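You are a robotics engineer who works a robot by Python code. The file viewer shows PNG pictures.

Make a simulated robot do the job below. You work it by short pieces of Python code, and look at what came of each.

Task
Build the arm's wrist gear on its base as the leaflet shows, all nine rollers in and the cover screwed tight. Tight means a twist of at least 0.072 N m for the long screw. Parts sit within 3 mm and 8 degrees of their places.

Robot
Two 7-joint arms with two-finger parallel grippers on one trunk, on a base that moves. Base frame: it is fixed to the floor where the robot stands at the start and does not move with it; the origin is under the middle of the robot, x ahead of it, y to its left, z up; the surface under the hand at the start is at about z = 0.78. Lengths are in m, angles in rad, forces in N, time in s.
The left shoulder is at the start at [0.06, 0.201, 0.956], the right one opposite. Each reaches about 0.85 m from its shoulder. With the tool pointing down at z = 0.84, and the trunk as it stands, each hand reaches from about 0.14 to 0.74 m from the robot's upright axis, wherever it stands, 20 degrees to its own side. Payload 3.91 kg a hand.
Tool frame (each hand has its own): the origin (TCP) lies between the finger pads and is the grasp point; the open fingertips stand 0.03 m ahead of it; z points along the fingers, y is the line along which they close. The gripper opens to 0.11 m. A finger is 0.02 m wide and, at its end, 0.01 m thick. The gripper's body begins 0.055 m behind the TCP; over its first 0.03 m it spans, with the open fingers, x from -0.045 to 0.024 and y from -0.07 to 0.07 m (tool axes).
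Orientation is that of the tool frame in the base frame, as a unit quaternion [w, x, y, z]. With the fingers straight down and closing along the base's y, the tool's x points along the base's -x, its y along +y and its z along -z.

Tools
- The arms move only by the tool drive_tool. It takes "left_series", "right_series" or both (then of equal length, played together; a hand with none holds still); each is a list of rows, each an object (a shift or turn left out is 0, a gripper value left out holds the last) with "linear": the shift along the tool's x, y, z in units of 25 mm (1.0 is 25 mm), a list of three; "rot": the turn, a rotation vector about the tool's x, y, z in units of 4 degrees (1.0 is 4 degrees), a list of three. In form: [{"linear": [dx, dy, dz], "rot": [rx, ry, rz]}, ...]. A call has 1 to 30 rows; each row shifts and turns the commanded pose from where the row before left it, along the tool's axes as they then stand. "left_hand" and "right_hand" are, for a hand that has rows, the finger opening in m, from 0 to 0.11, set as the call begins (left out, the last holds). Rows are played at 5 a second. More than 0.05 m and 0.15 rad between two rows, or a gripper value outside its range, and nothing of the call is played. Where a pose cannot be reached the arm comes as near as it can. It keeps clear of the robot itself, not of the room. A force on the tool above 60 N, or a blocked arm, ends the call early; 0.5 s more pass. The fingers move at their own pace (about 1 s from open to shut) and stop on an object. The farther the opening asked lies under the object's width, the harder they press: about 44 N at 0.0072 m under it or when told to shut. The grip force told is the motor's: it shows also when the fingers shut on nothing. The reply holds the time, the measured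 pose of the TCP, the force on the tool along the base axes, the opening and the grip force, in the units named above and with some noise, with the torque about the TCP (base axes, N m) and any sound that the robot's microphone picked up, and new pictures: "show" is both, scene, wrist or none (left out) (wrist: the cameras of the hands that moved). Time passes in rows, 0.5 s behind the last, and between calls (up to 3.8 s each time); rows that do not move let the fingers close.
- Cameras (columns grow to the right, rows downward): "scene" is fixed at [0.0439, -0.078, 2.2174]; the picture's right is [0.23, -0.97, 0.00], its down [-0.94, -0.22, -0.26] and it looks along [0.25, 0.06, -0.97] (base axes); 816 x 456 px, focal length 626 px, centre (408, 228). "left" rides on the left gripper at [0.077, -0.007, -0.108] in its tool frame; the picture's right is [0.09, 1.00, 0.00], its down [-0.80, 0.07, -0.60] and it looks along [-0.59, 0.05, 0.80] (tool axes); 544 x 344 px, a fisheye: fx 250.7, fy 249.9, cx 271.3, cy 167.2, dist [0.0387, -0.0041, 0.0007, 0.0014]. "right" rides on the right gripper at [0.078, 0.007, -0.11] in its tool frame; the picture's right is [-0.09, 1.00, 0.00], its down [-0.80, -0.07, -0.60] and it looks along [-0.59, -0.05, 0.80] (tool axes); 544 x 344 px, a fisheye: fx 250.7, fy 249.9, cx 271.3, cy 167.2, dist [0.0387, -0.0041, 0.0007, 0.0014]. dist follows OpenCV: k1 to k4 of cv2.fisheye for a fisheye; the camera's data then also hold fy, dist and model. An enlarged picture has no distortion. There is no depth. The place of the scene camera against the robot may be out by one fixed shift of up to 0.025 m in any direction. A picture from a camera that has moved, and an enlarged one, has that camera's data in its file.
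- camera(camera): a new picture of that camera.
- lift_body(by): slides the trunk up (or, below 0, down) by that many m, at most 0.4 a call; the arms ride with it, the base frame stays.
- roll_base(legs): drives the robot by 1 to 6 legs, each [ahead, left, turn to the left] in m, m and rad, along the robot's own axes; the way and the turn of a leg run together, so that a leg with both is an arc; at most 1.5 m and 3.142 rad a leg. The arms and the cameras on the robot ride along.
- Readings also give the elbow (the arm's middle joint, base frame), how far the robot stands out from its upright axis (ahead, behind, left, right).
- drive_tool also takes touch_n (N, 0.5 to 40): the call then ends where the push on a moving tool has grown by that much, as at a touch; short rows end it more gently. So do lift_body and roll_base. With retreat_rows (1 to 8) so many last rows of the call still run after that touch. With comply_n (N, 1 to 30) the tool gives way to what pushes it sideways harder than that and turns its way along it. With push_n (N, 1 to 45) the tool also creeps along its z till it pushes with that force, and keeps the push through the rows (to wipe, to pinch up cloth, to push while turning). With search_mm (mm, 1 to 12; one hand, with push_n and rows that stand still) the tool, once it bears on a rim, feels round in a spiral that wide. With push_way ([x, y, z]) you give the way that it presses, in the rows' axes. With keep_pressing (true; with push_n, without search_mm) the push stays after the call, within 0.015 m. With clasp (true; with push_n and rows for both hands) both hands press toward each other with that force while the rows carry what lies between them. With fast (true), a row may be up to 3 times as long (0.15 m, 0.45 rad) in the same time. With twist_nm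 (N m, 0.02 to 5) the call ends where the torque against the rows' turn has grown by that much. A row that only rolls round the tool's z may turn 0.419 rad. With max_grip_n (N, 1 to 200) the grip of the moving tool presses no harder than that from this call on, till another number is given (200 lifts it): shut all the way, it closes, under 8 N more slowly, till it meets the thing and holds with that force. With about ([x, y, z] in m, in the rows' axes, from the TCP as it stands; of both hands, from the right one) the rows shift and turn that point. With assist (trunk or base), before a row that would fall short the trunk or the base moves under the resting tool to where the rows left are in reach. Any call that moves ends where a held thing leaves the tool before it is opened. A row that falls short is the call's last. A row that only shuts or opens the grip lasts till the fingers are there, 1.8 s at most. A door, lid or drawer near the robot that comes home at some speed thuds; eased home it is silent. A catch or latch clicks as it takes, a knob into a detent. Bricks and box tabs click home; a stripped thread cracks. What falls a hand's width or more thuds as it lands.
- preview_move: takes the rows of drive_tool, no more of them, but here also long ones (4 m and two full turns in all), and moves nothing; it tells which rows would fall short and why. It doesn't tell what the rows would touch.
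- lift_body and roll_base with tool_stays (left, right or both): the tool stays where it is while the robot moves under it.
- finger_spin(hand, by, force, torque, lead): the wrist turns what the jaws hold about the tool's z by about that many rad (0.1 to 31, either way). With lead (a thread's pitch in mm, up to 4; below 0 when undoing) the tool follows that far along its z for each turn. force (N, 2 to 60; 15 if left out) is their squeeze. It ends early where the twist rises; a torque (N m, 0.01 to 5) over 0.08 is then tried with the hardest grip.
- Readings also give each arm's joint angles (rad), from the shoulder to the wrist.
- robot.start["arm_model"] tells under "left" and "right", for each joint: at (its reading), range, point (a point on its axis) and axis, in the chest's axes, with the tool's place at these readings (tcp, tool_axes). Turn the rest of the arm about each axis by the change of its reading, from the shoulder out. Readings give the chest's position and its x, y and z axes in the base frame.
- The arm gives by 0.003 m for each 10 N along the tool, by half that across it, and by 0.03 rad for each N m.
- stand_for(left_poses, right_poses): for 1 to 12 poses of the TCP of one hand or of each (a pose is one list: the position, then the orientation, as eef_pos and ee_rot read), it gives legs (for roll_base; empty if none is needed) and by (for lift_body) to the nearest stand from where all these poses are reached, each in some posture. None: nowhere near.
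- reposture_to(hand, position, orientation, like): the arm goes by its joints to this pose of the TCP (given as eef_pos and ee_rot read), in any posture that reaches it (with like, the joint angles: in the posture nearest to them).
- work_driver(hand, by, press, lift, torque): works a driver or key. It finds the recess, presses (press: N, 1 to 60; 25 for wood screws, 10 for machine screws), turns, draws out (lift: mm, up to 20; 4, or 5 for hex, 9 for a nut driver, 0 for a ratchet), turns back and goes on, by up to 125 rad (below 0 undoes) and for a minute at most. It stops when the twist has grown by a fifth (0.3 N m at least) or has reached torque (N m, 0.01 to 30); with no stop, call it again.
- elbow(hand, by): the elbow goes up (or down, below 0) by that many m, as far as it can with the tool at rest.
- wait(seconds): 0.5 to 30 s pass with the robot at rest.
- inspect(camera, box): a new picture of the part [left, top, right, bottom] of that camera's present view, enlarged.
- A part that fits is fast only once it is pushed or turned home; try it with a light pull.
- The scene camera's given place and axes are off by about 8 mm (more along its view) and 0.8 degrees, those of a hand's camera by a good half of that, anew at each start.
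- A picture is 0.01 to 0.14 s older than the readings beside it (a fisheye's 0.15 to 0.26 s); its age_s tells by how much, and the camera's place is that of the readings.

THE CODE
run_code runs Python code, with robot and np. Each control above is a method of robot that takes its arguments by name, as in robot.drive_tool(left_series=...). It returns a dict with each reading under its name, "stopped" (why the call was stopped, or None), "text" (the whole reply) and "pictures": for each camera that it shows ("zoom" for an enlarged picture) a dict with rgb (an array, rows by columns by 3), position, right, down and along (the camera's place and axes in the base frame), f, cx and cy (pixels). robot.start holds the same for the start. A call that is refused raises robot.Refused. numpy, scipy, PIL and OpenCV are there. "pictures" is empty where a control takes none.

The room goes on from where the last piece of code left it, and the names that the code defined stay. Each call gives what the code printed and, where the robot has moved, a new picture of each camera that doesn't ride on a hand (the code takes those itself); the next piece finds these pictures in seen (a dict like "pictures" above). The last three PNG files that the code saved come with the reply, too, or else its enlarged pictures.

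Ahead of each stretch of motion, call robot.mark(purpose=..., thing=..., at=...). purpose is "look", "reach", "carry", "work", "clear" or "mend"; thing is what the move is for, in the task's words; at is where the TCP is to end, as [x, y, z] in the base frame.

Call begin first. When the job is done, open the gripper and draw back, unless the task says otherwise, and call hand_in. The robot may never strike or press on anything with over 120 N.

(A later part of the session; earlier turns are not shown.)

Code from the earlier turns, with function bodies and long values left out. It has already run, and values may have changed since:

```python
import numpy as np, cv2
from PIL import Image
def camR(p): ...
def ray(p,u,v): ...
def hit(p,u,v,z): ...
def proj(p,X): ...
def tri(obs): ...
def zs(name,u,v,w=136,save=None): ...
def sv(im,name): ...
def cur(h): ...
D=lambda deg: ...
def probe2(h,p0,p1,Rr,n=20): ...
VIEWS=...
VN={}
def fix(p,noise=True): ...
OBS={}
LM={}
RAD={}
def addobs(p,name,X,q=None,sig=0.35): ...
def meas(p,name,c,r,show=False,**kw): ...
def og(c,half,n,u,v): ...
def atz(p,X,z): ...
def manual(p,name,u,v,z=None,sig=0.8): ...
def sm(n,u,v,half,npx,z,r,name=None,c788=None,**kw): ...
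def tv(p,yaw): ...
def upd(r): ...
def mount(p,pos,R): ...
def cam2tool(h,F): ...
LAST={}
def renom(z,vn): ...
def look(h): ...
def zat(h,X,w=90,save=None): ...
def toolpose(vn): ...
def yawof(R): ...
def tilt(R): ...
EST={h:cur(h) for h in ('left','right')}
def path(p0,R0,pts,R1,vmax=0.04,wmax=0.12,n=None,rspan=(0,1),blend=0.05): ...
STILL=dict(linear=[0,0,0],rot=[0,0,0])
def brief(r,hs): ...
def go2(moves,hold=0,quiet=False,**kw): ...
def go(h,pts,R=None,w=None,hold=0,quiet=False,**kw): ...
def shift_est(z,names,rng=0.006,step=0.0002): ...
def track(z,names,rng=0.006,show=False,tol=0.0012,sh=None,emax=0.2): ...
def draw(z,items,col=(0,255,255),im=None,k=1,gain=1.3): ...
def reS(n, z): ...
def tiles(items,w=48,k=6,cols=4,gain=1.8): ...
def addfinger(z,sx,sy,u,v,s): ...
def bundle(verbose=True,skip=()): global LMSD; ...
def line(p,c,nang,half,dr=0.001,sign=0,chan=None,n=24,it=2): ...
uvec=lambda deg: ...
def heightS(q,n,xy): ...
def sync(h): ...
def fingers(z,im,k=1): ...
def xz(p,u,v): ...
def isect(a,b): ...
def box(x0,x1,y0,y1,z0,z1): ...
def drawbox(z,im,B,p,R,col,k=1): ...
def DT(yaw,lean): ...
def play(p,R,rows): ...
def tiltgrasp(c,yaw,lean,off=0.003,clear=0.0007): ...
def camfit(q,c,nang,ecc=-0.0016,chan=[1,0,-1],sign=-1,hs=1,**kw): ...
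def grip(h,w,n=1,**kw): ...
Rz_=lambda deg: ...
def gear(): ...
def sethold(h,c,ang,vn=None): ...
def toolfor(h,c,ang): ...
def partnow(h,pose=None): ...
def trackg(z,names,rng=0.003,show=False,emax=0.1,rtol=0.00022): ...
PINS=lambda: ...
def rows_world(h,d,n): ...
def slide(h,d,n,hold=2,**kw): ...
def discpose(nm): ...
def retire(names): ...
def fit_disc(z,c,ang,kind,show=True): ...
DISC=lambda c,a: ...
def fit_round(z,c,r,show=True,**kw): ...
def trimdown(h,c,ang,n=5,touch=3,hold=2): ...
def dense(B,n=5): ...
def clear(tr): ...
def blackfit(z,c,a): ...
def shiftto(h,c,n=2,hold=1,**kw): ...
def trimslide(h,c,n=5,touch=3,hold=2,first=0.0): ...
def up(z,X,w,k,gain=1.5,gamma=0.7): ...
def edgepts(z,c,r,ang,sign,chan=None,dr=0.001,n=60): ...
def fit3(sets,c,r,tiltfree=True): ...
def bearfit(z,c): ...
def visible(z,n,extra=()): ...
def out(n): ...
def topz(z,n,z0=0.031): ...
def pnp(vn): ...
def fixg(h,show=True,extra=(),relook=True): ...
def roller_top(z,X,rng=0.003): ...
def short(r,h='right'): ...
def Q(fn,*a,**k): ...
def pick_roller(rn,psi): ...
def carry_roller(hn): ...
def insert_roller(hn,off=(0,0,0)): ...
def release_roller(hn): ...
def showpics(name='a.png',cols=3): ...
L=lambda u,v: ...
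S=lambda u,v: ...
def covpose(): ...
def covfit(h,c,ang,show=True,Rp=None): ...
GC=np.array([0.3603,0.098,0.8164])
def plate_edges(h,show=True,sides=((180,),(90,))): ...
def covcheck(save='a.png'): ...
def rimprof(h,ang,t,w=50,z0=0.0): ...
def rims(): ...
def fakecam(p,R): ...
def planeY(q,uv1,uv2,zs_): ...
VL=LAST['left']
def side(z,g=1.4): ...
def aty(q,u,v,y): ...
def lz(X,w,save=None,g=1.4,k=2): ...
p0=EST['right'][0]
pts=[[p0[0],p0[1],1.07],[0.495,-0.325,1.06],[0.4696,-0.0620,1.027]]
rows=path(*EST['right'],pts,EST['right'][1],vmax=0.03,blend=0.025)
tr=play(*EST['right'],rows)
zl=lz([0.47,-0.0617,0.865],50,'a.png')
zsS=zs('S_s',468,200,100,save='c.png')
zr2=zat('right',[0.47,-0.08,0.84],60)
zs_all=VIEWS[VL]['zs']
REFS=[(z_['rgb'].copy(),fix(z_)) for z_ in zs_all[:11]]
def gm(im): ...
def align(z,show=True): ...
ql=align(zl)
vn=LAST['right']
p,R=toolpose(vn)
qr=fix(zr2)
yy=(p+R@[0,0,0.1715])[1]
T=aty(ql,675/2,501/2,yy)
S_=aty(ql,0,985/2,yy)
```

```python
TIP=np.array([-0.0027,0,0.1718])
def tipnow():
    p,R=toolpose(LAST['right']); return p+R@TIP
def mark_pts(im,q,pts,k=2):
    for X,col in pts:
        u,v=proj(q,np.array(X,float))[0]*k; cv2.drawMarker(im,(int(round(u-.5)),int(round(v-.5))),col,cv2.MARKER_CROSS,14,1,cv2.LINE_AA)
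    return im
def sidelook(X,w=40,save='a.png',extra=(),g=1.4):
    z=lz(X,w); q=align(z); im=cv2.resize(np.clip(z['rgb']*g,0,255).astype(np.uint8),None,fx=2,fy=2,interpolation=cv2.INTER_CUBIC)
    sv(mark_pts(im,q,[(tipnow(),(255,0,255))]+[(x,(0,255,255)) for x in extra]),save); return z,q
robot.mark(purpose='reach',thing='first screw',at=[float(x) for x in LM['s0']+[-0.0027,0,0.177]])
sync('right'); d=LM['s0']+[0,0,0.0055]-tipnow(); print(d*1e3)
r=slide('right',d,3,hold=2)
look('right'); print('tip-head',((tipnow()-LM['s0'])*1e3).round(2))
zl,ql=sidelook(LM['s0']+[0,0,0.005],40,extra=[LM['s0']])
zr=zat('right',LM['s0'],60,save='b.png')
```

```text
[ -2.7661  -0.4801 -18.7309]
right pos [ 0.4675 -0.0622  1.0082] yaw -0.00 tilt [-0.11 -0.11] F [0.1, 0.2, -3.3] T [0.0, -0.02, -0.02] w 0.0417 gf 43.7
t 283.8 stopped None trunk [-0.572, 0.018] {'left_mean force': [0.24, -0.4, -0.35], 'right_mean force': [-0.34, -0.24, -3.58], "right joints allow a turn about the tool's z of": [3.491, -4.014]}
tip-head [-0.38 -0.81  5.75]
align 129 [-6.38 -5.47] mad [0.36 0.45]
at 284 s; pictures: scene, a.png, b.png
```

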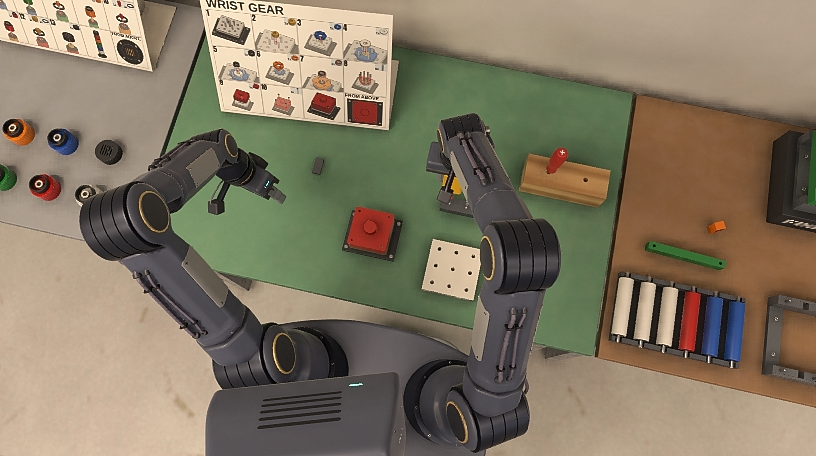

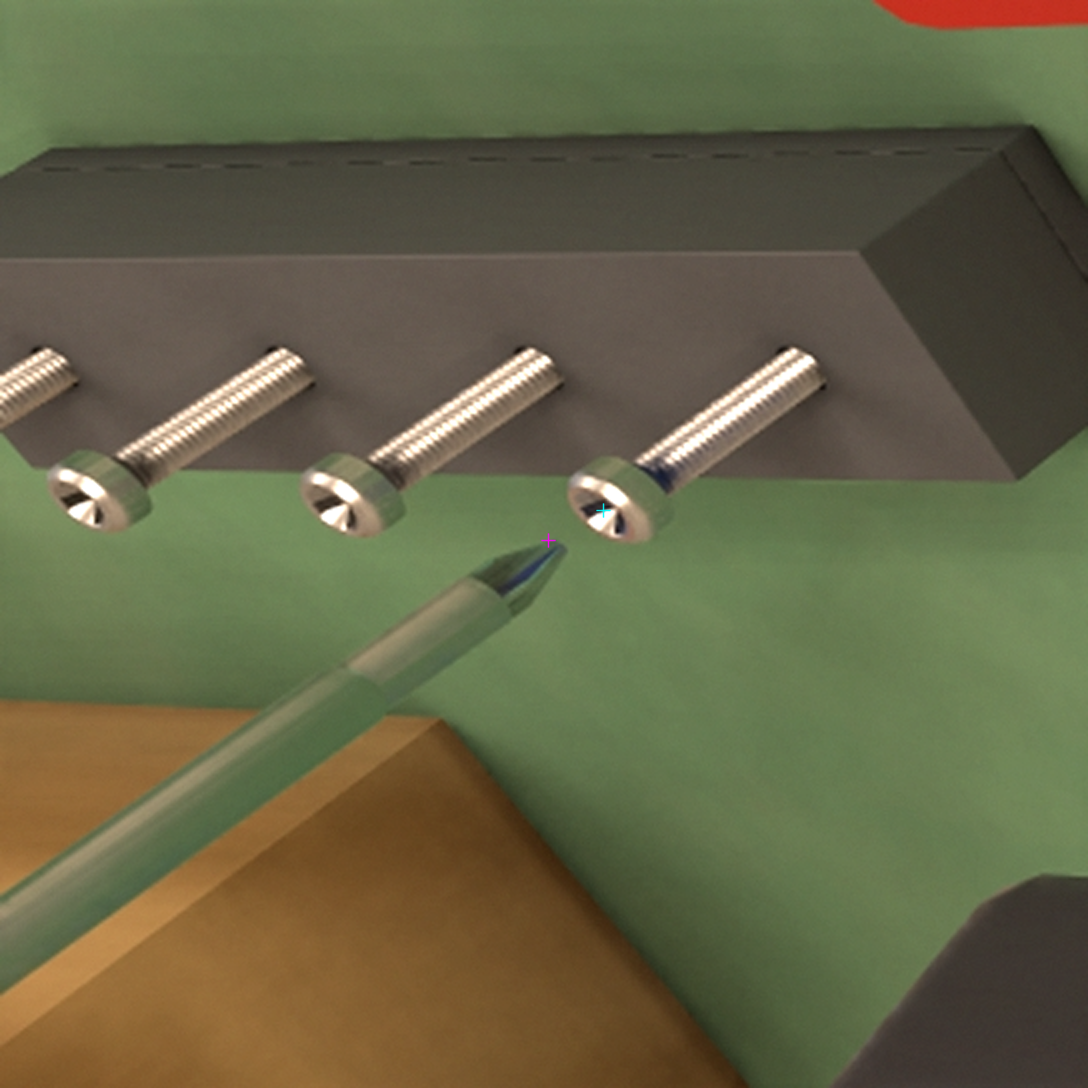

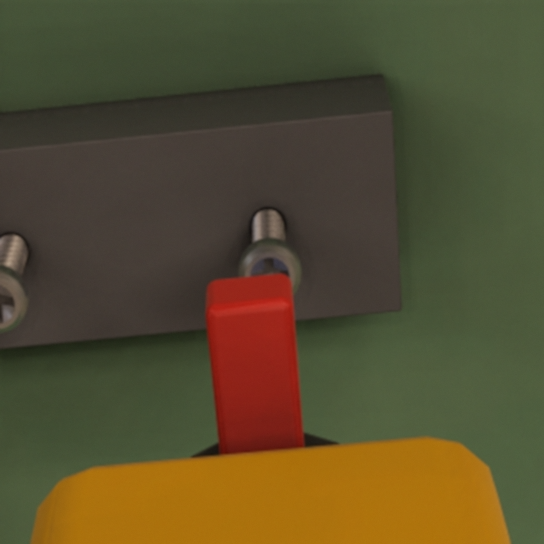

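```python
robot.mark(purpose='work',thing='first screw: set the bit in and pick it up on the magnet',at=[0.4676,-0.0617,1.02])
try:
    r=upd(robot.work_driver(hand='right',by=1.0,press=6,lift=20)); print(r['text'])
except robot.Refused as e: print('refused',e)
look('right'); p,R=toolpose(LAST['right']); print(p,yawof(R),tilt(R),'tip-head0',((tipnow()-LM['s0'])*1e3).round(2))
zl,ql=sidelook(LM['s0']+[0,0,0.005],45,extra=[LM['s0']])
zr=zat('right',LM['s0'],60,save='b.png')
```

```text
t: 376.1
left_eef_pos: [0.3693, 0.322, 0.9531]
left_ee_rot: [0.018, 0.131, 0.983, -0.129]
left_ft_force: [0.3, 0.2, 0.5]
left_torque: [-0.01, 0.0, 0.0]
left_grip_width: 0.0463
left_gripper_force: 0.0
left_joint angles: [0.356, 0.469, -0.066, 1.885, -0.077, 0.754, -0.639]
left_elbow: [0.1701, 0.3575, 1.3932]
right_eef_pos: [0.4696, -0.0632, 1.0019]
right_ee_rot: [-0.005, 0.543, 0.84, 0.0]
right_ft_force: [-0.8, -0.5, -2.1]
right_torque: [0.02, 0.0, 0.03]
right_grip_width: 0.0417
right_gripper_force: 44.0
right_joint angles: [-0.667, 0.834, -0.515, 1.548, 0.056, 0.935, 1.412]
right_elbow: [0.2279, -0.1309, 1.3932]
trunk travel left (down, up): [-0.571, 0.019]
robot x, y, heading: [-0.0315, -0.0016, 0.014]
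stands out: [0.562, 0.287, 0.426, 0.297]
chest position: [-0.0279, -0.001, 1.1269]
chest axes: [[0.9999, 0.0137, -0.0022], [-0.0137, 0.9999, -0.0009], [0.0022, 0.0009, 1.0]]
turned: 0.0
stopped: the bit has found no recess
[ 0.47   -0.0639  1.0025] -65.76953149371319 [-0.45    0.3192] tip-head0 [-0.65 -3.67 -0.62]
align 112 [-6.12 -5.66] mad [0.5  0.32]
at 376 s; pictures: scene, a.png, b.png
```

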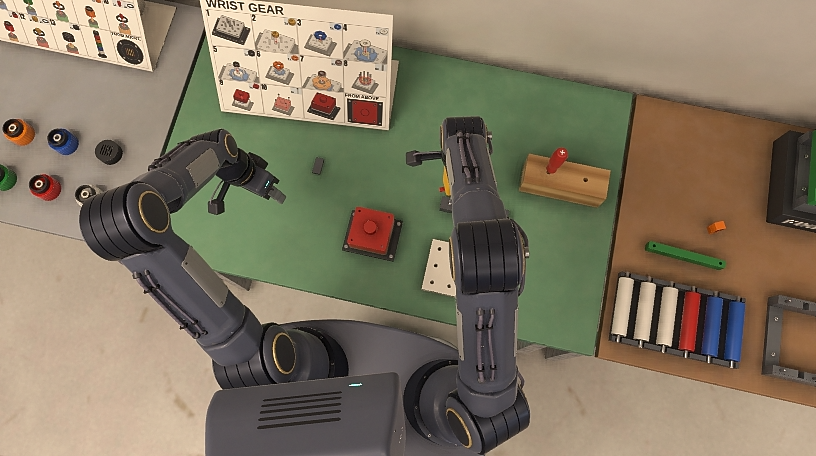

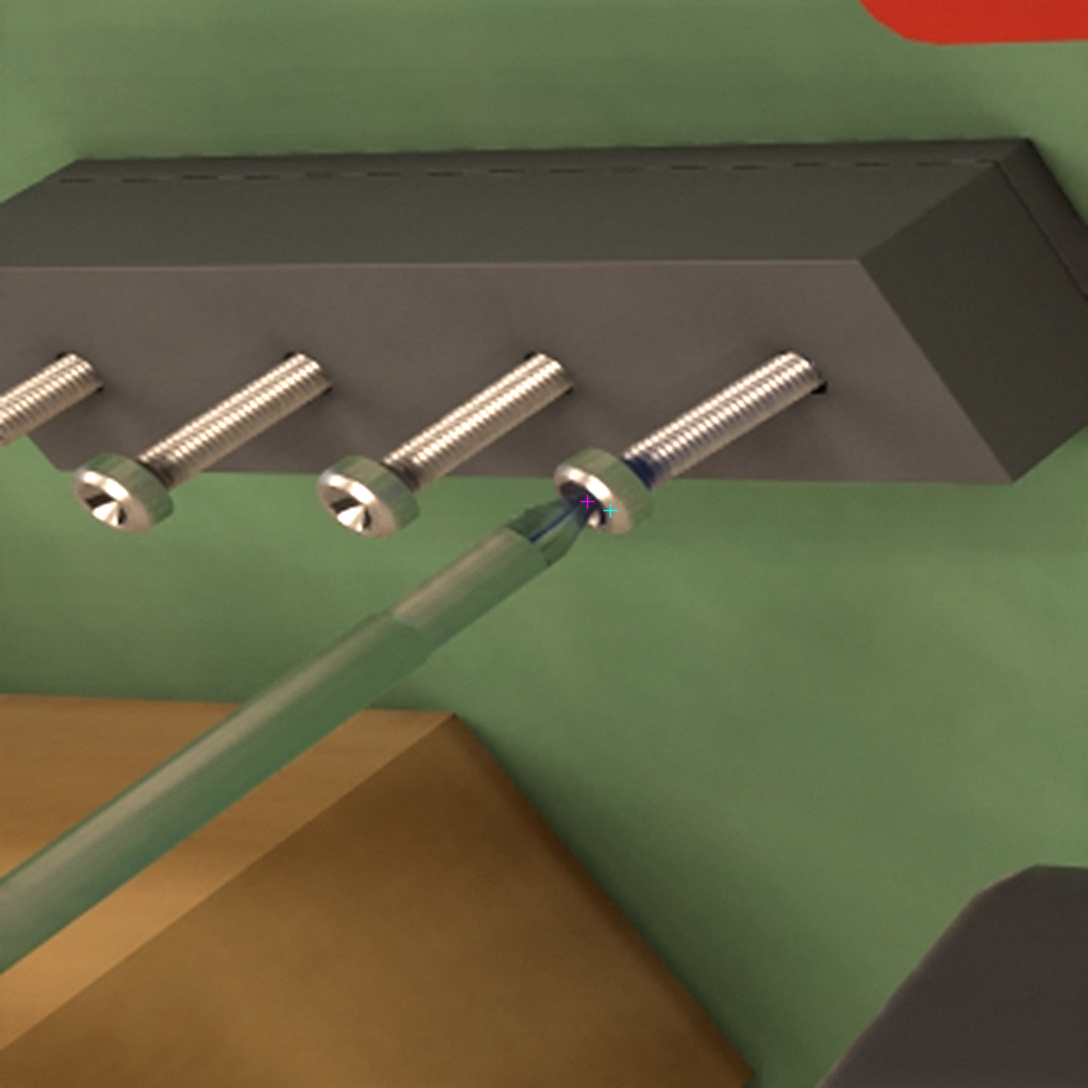

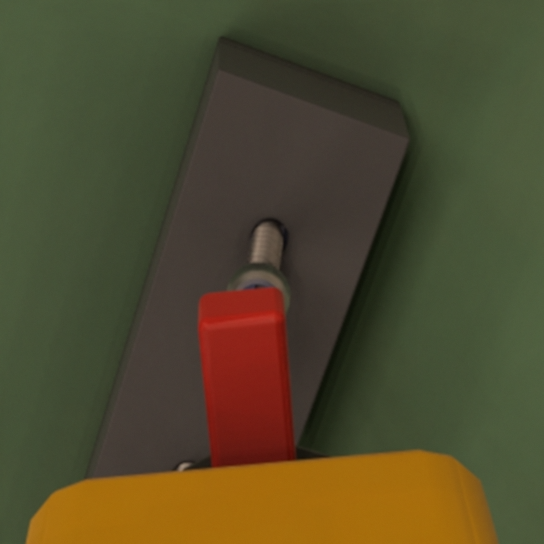

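```python
z=lz(LM['s0']+[0,-0.002,0.002],16); print(z['f']); sv(cv2.resize(np.clip(z['rgb']*1.5,0,255).astype(np.uint8),None,fx=2,fy=2,interpolation=cv2.INTER_CUBIC),'a.png')
z=zat('right',LM['s0'],22); sv(cv2.resize(np.clip(z['rgb']*2.2,0,255).astype(np.uint8),None,fx=2,fy=2,interpolation=cv2.INTER_CUBIC),'b.png')
z=zs('S_s',446,200,40,save='c.png')
print({k:v for k,v in r.items() if k not in ('text','pictures')})
```

```text
2029.4
{'stopped': 'the bit has found no recess', 't': 376.1, 'left_eef_pos': [0.3693, 0.322, 0.9531], 'left_ee_rot': [0.018, 0.131, 0.983, -0.129], 'left_ft_force': [0.3, 0.2, 0.5], 'left_torque': [-0.01, 0.0, 0.0], 'left_grip_width': 0.0463, 'left_gripper_force': 0.0, 'left_joint angles': [0.356, 0.469, -0.066, 1.885, -0.077, 0.754, -0.639], 'left_elbow': [0.1701, 0.3575, 1.3932], 'right_eef_pos': [0.4696, -0.0632, 1.0019], 'right_ee_rot': [-0.005, 0.543, 0.84, 0.0], 'right_ft_force': [-0.8, -0.5, -2.1], 'right_torque': [0.02, 0.0, 0.03], 'right_grip_width': 0.0417, 'right_gripper_force': 44.0, 'right_joint angles': [-0.667, 0.834, -0.515, 1.548, 0.056, 0.935, 1.412], 'right_elbow': [0.2279, -0.1309, 1.3932], 'trunk travel left (down, up)': [-0.571, 0.019], 'robot x, y, heading': [-0.0315, -0.0016, 0.014], 'stands out': [0.562, 0.287, 0.426, 0.297], 'chest position': [-0.0279, -0.001, 1.1269], 'chest axes': [[0.9999, 0.0137, -0.0022], [-0.0137, 0.9999, -0.0009], [0.0022, 0.0009, 1.0]], 'turned': 0.0}
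at 376 s; pictures: a.png, b.png, c.png
```

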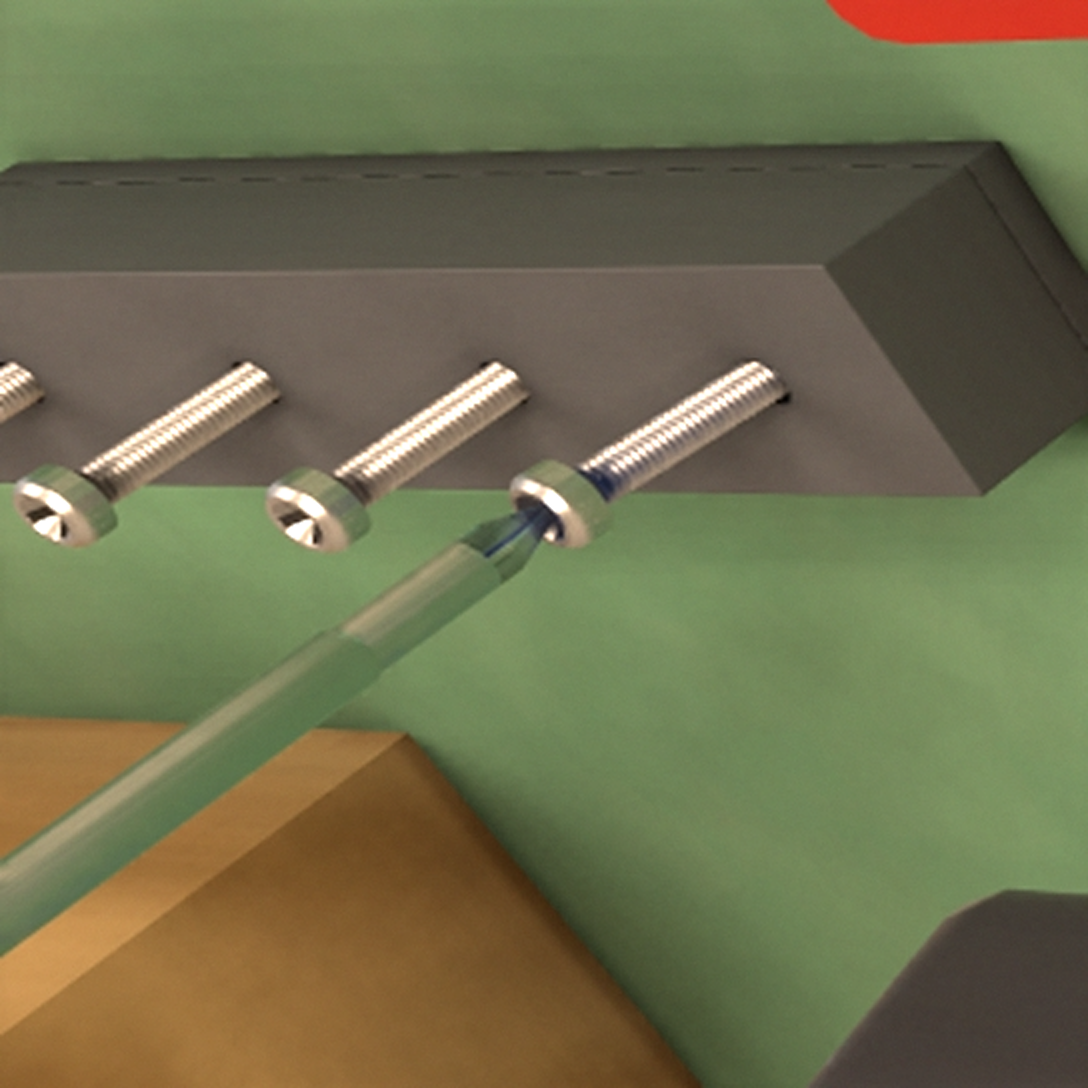

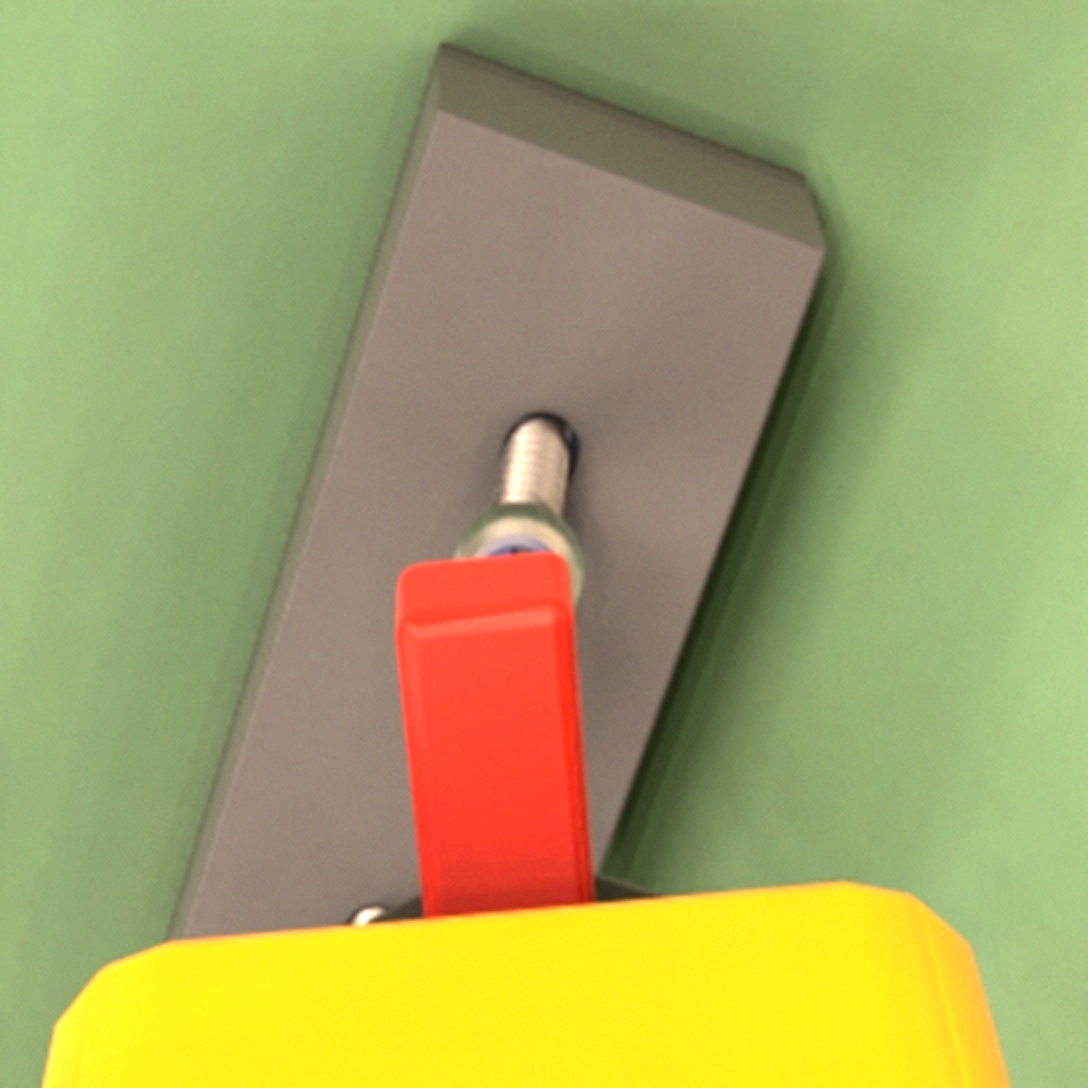

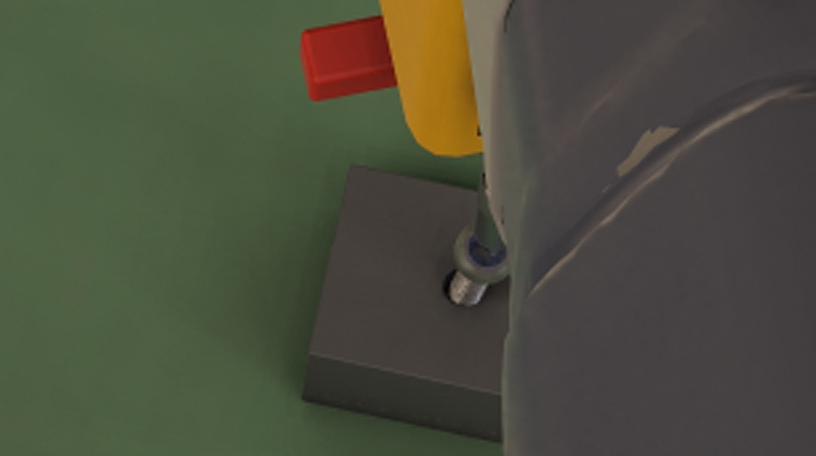

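```python
z=lz(LM['s0']+[0,-0.002,0.002],16); q=align(z)
def aty2(u,v,y): return aty(q,u/2,v/2,y)
yy=-0.0642
print('head centre',((aty2(545,513,yy)-LM['s0'])*1e3).round(2),'shoulder',((aty2(484,562,yy)-LM['s0'])*1e3).round(2),'step',((aty2(357,651,yy)-LM['s0'])*1e3).round(2))
zp=VIEWS[VL]['zs'][15]; qp=align(zp); print(round(zp['f']))
print('free: tip',((aty(qp,562/2,546/2,-0.062)-LM['s0'])*1e3).round(2),'shoulder',((aty(qp,490/2,597/2,-0.062)-LM['s0'])*1e3).round(2),'step',((aty(qp,364/2,688/2,-0.062)-LM['s0'])*1e3).round(2))
```

```text
align 101 [-6.4 -5.9] mad [0.36 0.28]
head centre [-1.17 -2.49 -0.17] shoulder [-0.77 -2.49  7.59] step [-0.99 -2.49 22.33]
align 129 [-6.38 -5.47] mad [0.36 0.45]
2029
free: tip [ 0.63 -0.29  5.32] shoulder [ 0.51 -0.29 13.9 ] step [ 0.44 -0.29 28.39]
at 376 s; pictures: 993_zoom.png
```

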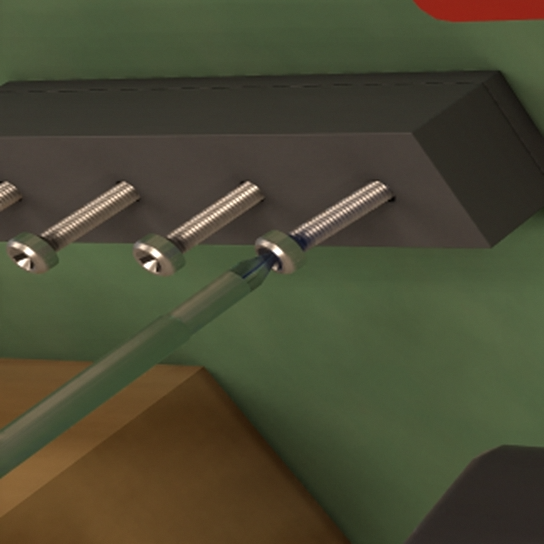

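```python
robot.mark(purpose='mend',thing='first screw: centre the bit and set it in',at=[0.4705,-0.061,1.0])
look('right'); sync('right')
rows=rows_world('right',[0.0009,0.0029,0],2)+rows_world('right',[0,0,-0.0045],5)+[STILL]*2
r=upd(robot.drive_tool(right_series=rows,touch_n=3.5)); brief(r,['right'])
look('right'); print('tip-head0',((tipnow()-LM['s0'])*1e3).round(2))
zl,ql=sidelook(LM['s0']+[0,0,0.002],40,extra=[LM['s0']])
z=zat('right',LM['s0'],40); sv(cv2.resize(np.clip(z['rgb']*2.0,0,255).astype(np.uint8),None,fx=2,fy=2,interpolation=cv2.INTER_CUBIC),'b.png')
```

```text
right pos [ 0.4709 -0.0607  0.9997] yaw -65.76 tilt [-0.48  0.31] F [-0.6, -0.1, -3.2] T [-0.01, 0.03, -0.01] w 0.0417 gf 43.7
t 378.1 stopped stopped in row 7 (right hand): the force on the tool changed by as much as was asked; the commanded pose now lies on the row's line, as far along as the tool got trunk [-0.571, 0.019] {"right joints allow a turn about the tool's z of": [2.269, -5.061], 'stopped in row 7 (right hand)': "the force on the tool changed by as much as was asked; the commanded pose now lies on the row's line, as far along as the tool got"}
tip-head0 [-0.07 -0.73 -2.8 ]
align 115 [-7.74 -5.09] mad [0.55 0.52]
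at 378 s; pictures: scene, a.png, b.png
```

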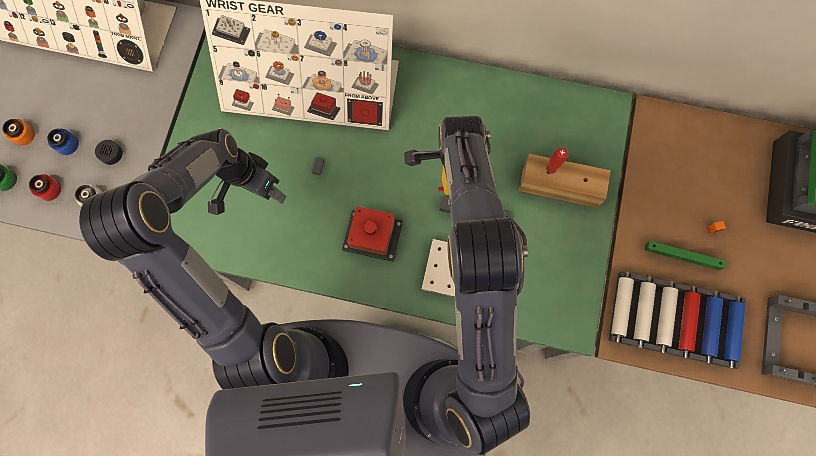

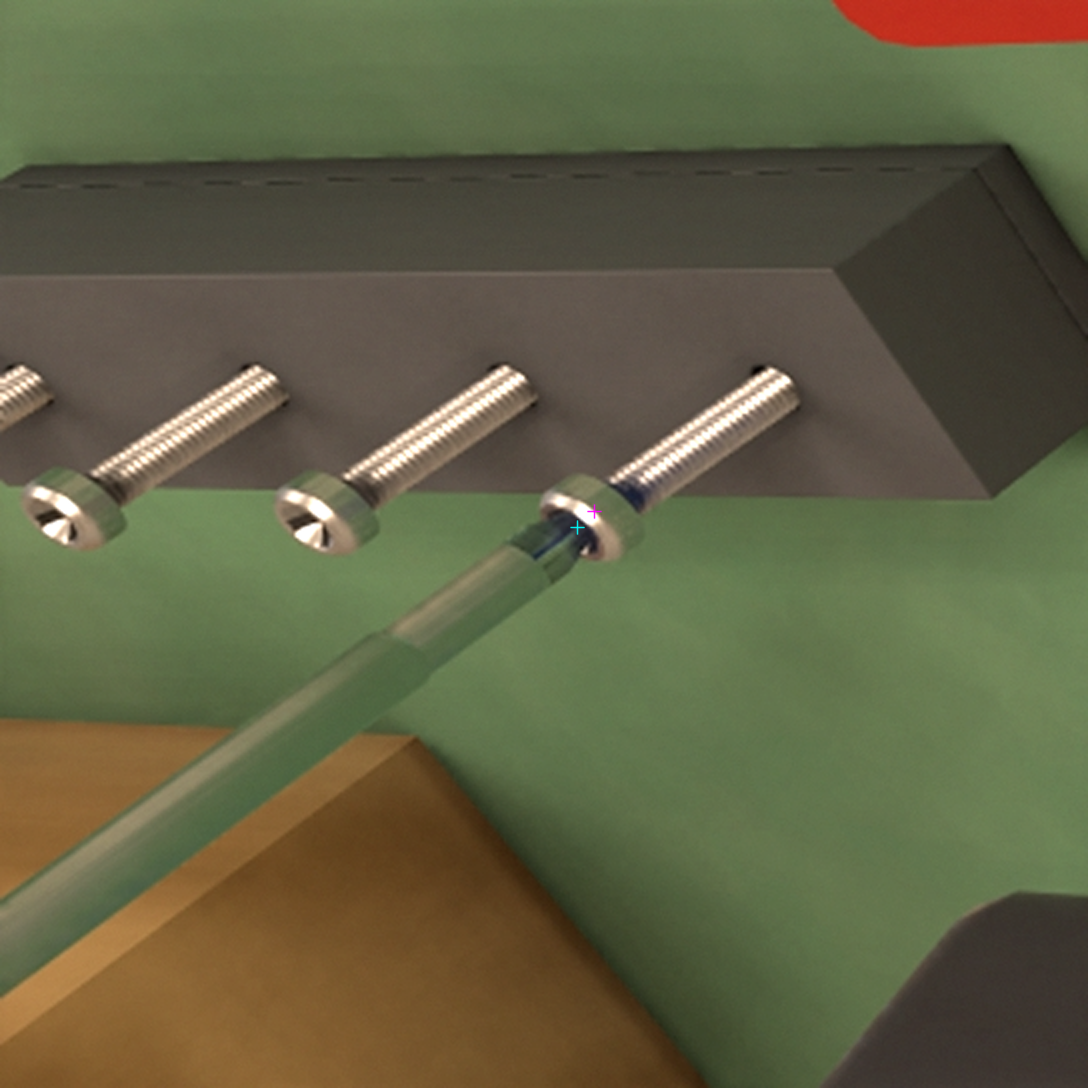

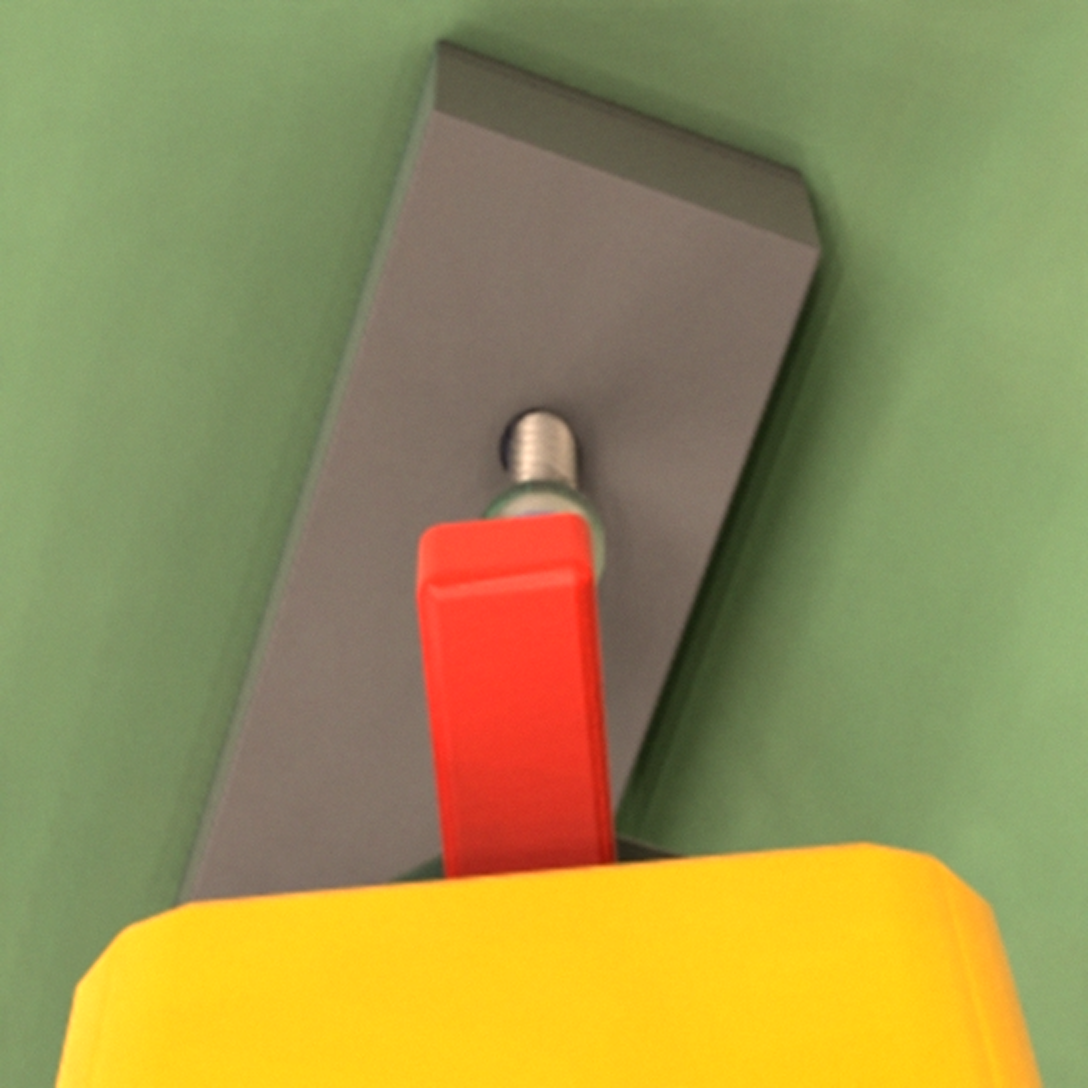

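```python
robot.mark(purpose='carry',thing='first screw',at=[0.4705,-0.061,1.018])
sync('right'); r=slide('right',[0,0,0.018],4,hold=1)
look('right'); print('tip-head0',((tipnow()-LM['s0'])*1e3).round(2))
zl,ql=sidelook(LM['s0']+[0,0,0.002],45,extra=[LM['s0']])
```

```text
right pos [ 0.4704 -0.0601  1.019 ] yaw -65.76 tilt [-0.48  0.31] F [-0.3, 0.5, -3.8] T [0.02, -0.02, -0.02] w 0.0417 gf 43.9
t 379.3 stopped None trunk [-0.571, 0.019] {"right joints allow a turn about the tool's z of": [2.269, -5.061]}
tip-head0 [-0.26  0.84 16.27]
align 108 [-5.88 -5.08] mad [0.67 0.55]
at 379 s; pictures: scene, a.png
```

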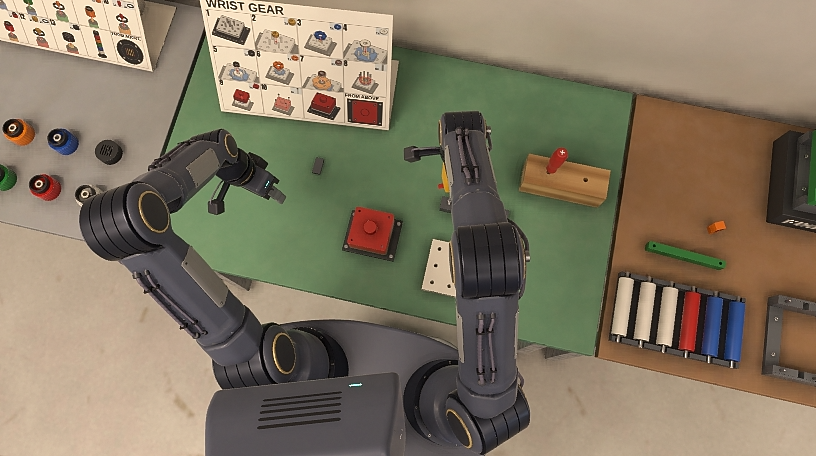

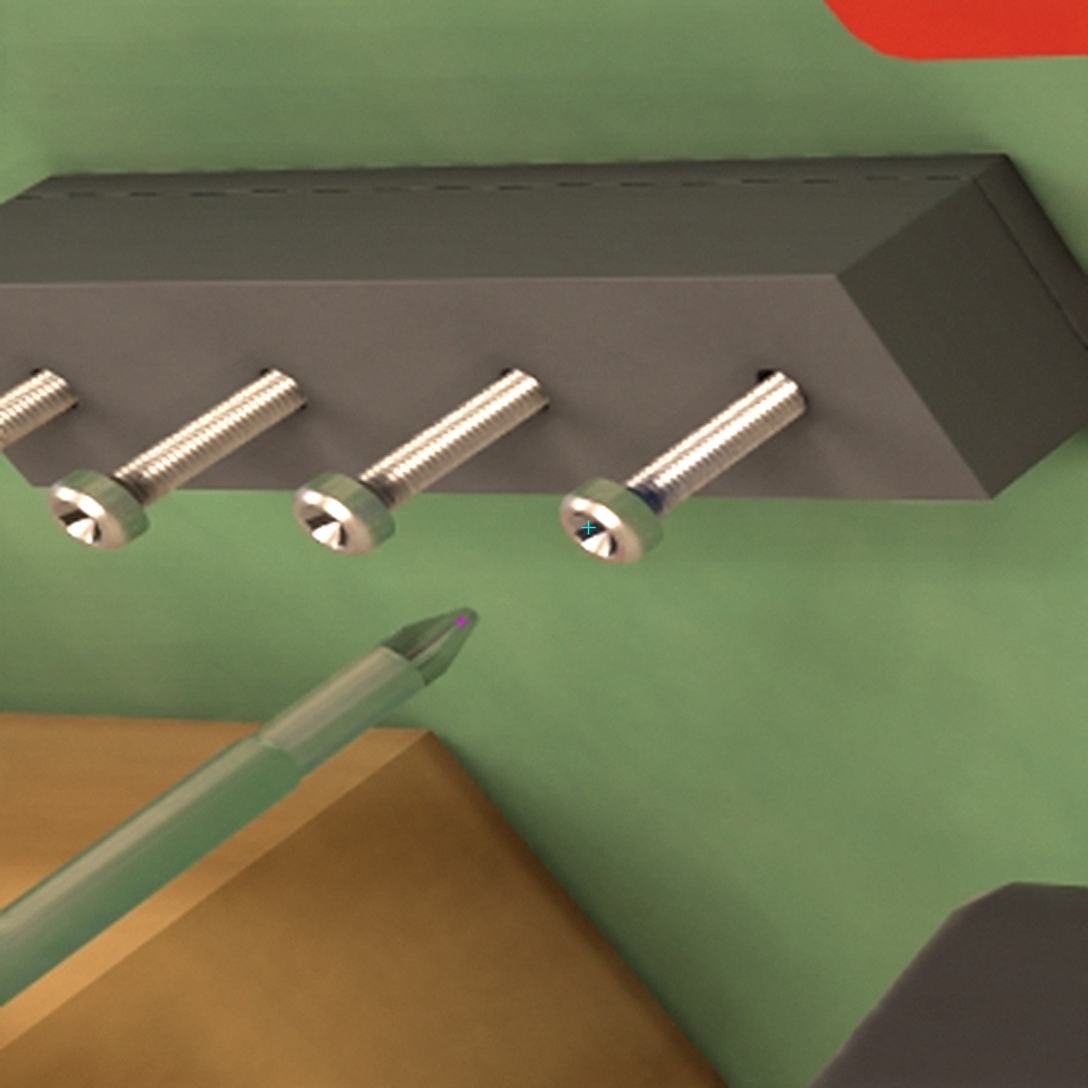

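```python
z=zat('right',LM['s0'],40); sv(cv2.resize(np.clip(z['rgb']*2.0,0,255).astype(np.uint8)[136:408,136:408],None,fx=4,fy=4,interpolation=cv2.INTER_CUBIC),'a.png'); zr=z
z=zs('S_s',446,200,40,save='b.png'); z['view']='S'
print(robot.start['text'][:3000])
```

```text
t: 0.0
left_eef_pos: [0.469, 0.2132, 1.09]
left_ee_rot: [0.0, 0.0, 1.0, 0.001]
left_ft_force: [-0.5, 0.3, 0.1]
left_torque: [0.0, 0.0, -0.01]
left_grip_width: 0.1098
left_gripper_force: 0.1
left_joint angles: [-0.267, 0.326, -0.019, 1.232, -0.335, 1.665, 0.229]
left_elbow: [0.1669, 0.2861, 1.2656]
right_eef_pos: [0.3976, -0.199, 1.0572]
right_ee_rot: [-0.001, 0.001, 1.0, 0.001]
right_ft_force: [-0.3, -1.2, 0.0]
right_torque: [0.02, 0.01, -0.01]
right_grip_width: 0.1101
right_gripper_force: 0.1
right_joint angles: [-0.197, 0.133, 0.124, 1.592, -0.347, 1.536, 0.354]
right_elbow: [0.1031, -0.309, 1.2736]
trunk travel left (down, up): [-0.4, 0.19]
robot x, y, heading: [0.0004, 0.0009, 0.003]
stands out: [0.514, 0.287, 0.353, 0.38]
chest position: [0.002, 0.0006, 0.9548]
chest axes: [[1.0, 0.0, -0.0016], [0.0, 1.0, 0.0], [0.0016, 0.0, 1.0]]
at 379 s; pictures: a.png, b.png
```

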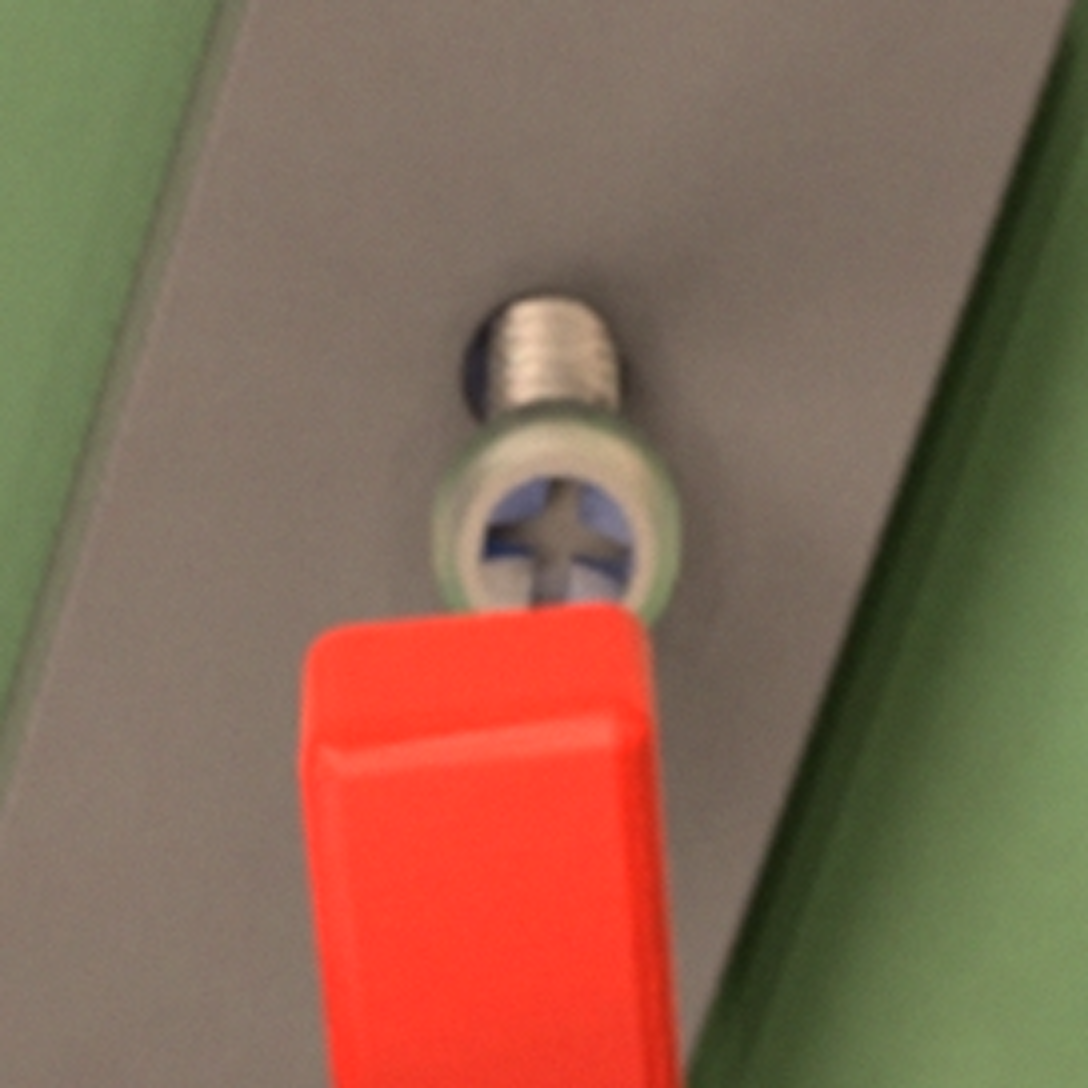

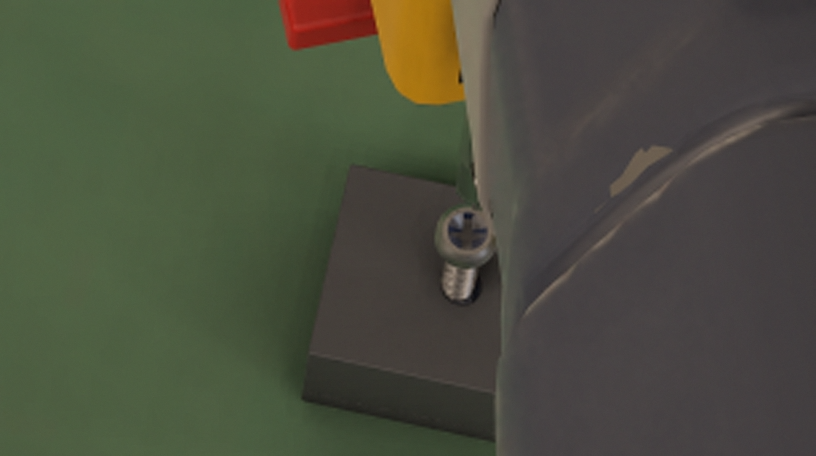

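```python
qr=fix(zr); qs3=fix(z)
X,e=tri([(ql,598/2,533/2),(qs3,467.5,232)]); print('s0 head',X.round(4),((X-LM['s0'])*1e3).round(2),e, 'right view',((hit(qr,558/4+136,548/4+136,0.8311)-LM['s0'])*1e3).round(2))
S0HOME=LM['s0'].copy(); retire(['s0']); LM['s0']=np.array([X[0],X[1],0.8311])
look('right'); sync('right')
pk=np.array([0.46,-0.39,1.05]); p0=EST['right'][0]
ptsR=[[p0[0],p0[1]-0.01,1.05],pk]
rows=path(*EST['right'],ptsR,D(25),vmax=0.04,rspan=(0.15,1),wmax=0.14); print(len(rows),robot.preview_move(right_series=rows)['text'][:300])
```

```text
s0 head [ 0.4709 -0.0611  0.8311] [ 0.5   0.6  -0.21] [np.float64(0.00028887467201471764), np.float64(0.0002888746720148829)] right view [ 0.48  0.87 -0.2 ]
20 every row is in reach
at 379 s; pictures: scene
```

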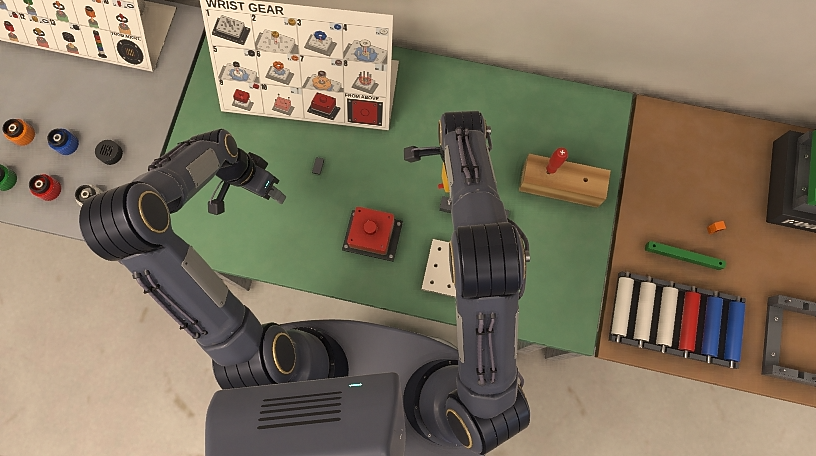

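```python
robot.mark(purpose='clear',thing='electric driver, out of the way of the left hand',at=[float(x) for x in pk])
r=go('right',ptsR,D(25),vmax=0.04,rspan=(0.15,1),wmax=0.14)
look('left'); sync('left')
PSI=-60
ph=np.array([LM['s0'][0],LM['s0'][1],0.8311+0.03+0.010])
ptsL=[[0.462,-0.03,0.945],ph]
rows=path(*EST['left'],ptsL,D(PSI),vmax=0.04,rspan=(0,0.85),blend=0.04); tr=play(*EST['left'],rows); print(len(rows),clear(tr),[(t[0]*1e3).round().tolist() for t in tr[8:]])
more=[dict(linear=[float(x) for x in D(PSI).T@np.array(d)/0.025],rot=[0,0,0]) for d in ([0,-0.12,0],[0,0,-0.018])]
print(robot.preview_move(left_series=rows+more)['text'][:500])
```

```text
right pos [ 0.4595 -0.3914  1.0474] yaw 25.07 tilt [-0.05  0.22] F [0.4, 0.4, -3.7] T [0.04, 0.03, 0.01] w 0.0417 gf 44.4
t 384.5 stopped None trunk [-0.571, 0.019] {"right joints allow a turn about the tool's z of": [4.538, -2.618]}
17 wall 0.334 leaflet 0.220 [[420.0, 129.0, 949.0], [430.0, 92.0, 948.0], [439.0, 55.0, 947.0], [449.0, 20.0, 946.0], [457.0, -12.0, 942.0], [464.0, -35.0, 926.0], [467.0, -47.0, 904.0], [469.0, -55.0, 886.0], [470.0, -59.0, 875.0], [471.0, -61.0, 871.0]]
every row is in reach
at 385 s; pictures: scene
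```

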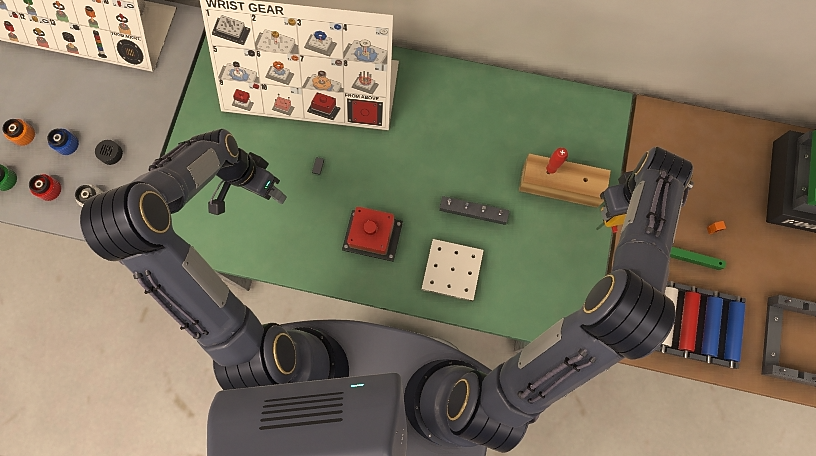

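```python
F=look('right'); VR=LAST['right']; Image.fromarray(F['rgb']).resize((1088,688)).save('a.png')
zrg=zat('right',GC+[0,0,0.037],45); zrs=zat('right',[0.47,-0.12,0.82],75)
robot.mark(purpose='reach',thing='first screw',at=[float(ph[0]),float(ph[1]),0.8555])
r=go('left',ptsL,D(PSI),w=0.022,hold=2,vmax=0.04,rspan=(0,0.85),blend=0.04)
F=look('left'); z=zat('left',LM['s0']+[0,-0.015,0],130); sv(cv2.resize(np.clip(z['rgb']*1.3,0,255).astype(np.uint8),None,fx=2,fy=2,interpolation=cv2.INTER_CUBIC),'b.png')
sv(np.hstack([np.clip(zrg['rgb']*1.5,0,255),np.clip(zrs['rgb']*1.5,0,255)]).astype(np.uint8),'c.png')
```

```text
left pos [ 0.4715 -0.0615  0.8705] yaw -60.00 tilt [-0.06 -0.1 ] F [0.0, 0.5, 0.1] T [-0.01, 0.0, -0.01] w 0.0225 gf 0.0
t 389.0 stopped None trunk [-0.571, 0.019] {'left_mean force': [0.05, -0.22, -0.11], 'right_mean force': [0.05, 0.05, -3.18], "left joints allow a turn about the tool's z of": [3.142, -4.014]}
at 389 s; pictures: scene, a.png, b.png, c.png
```

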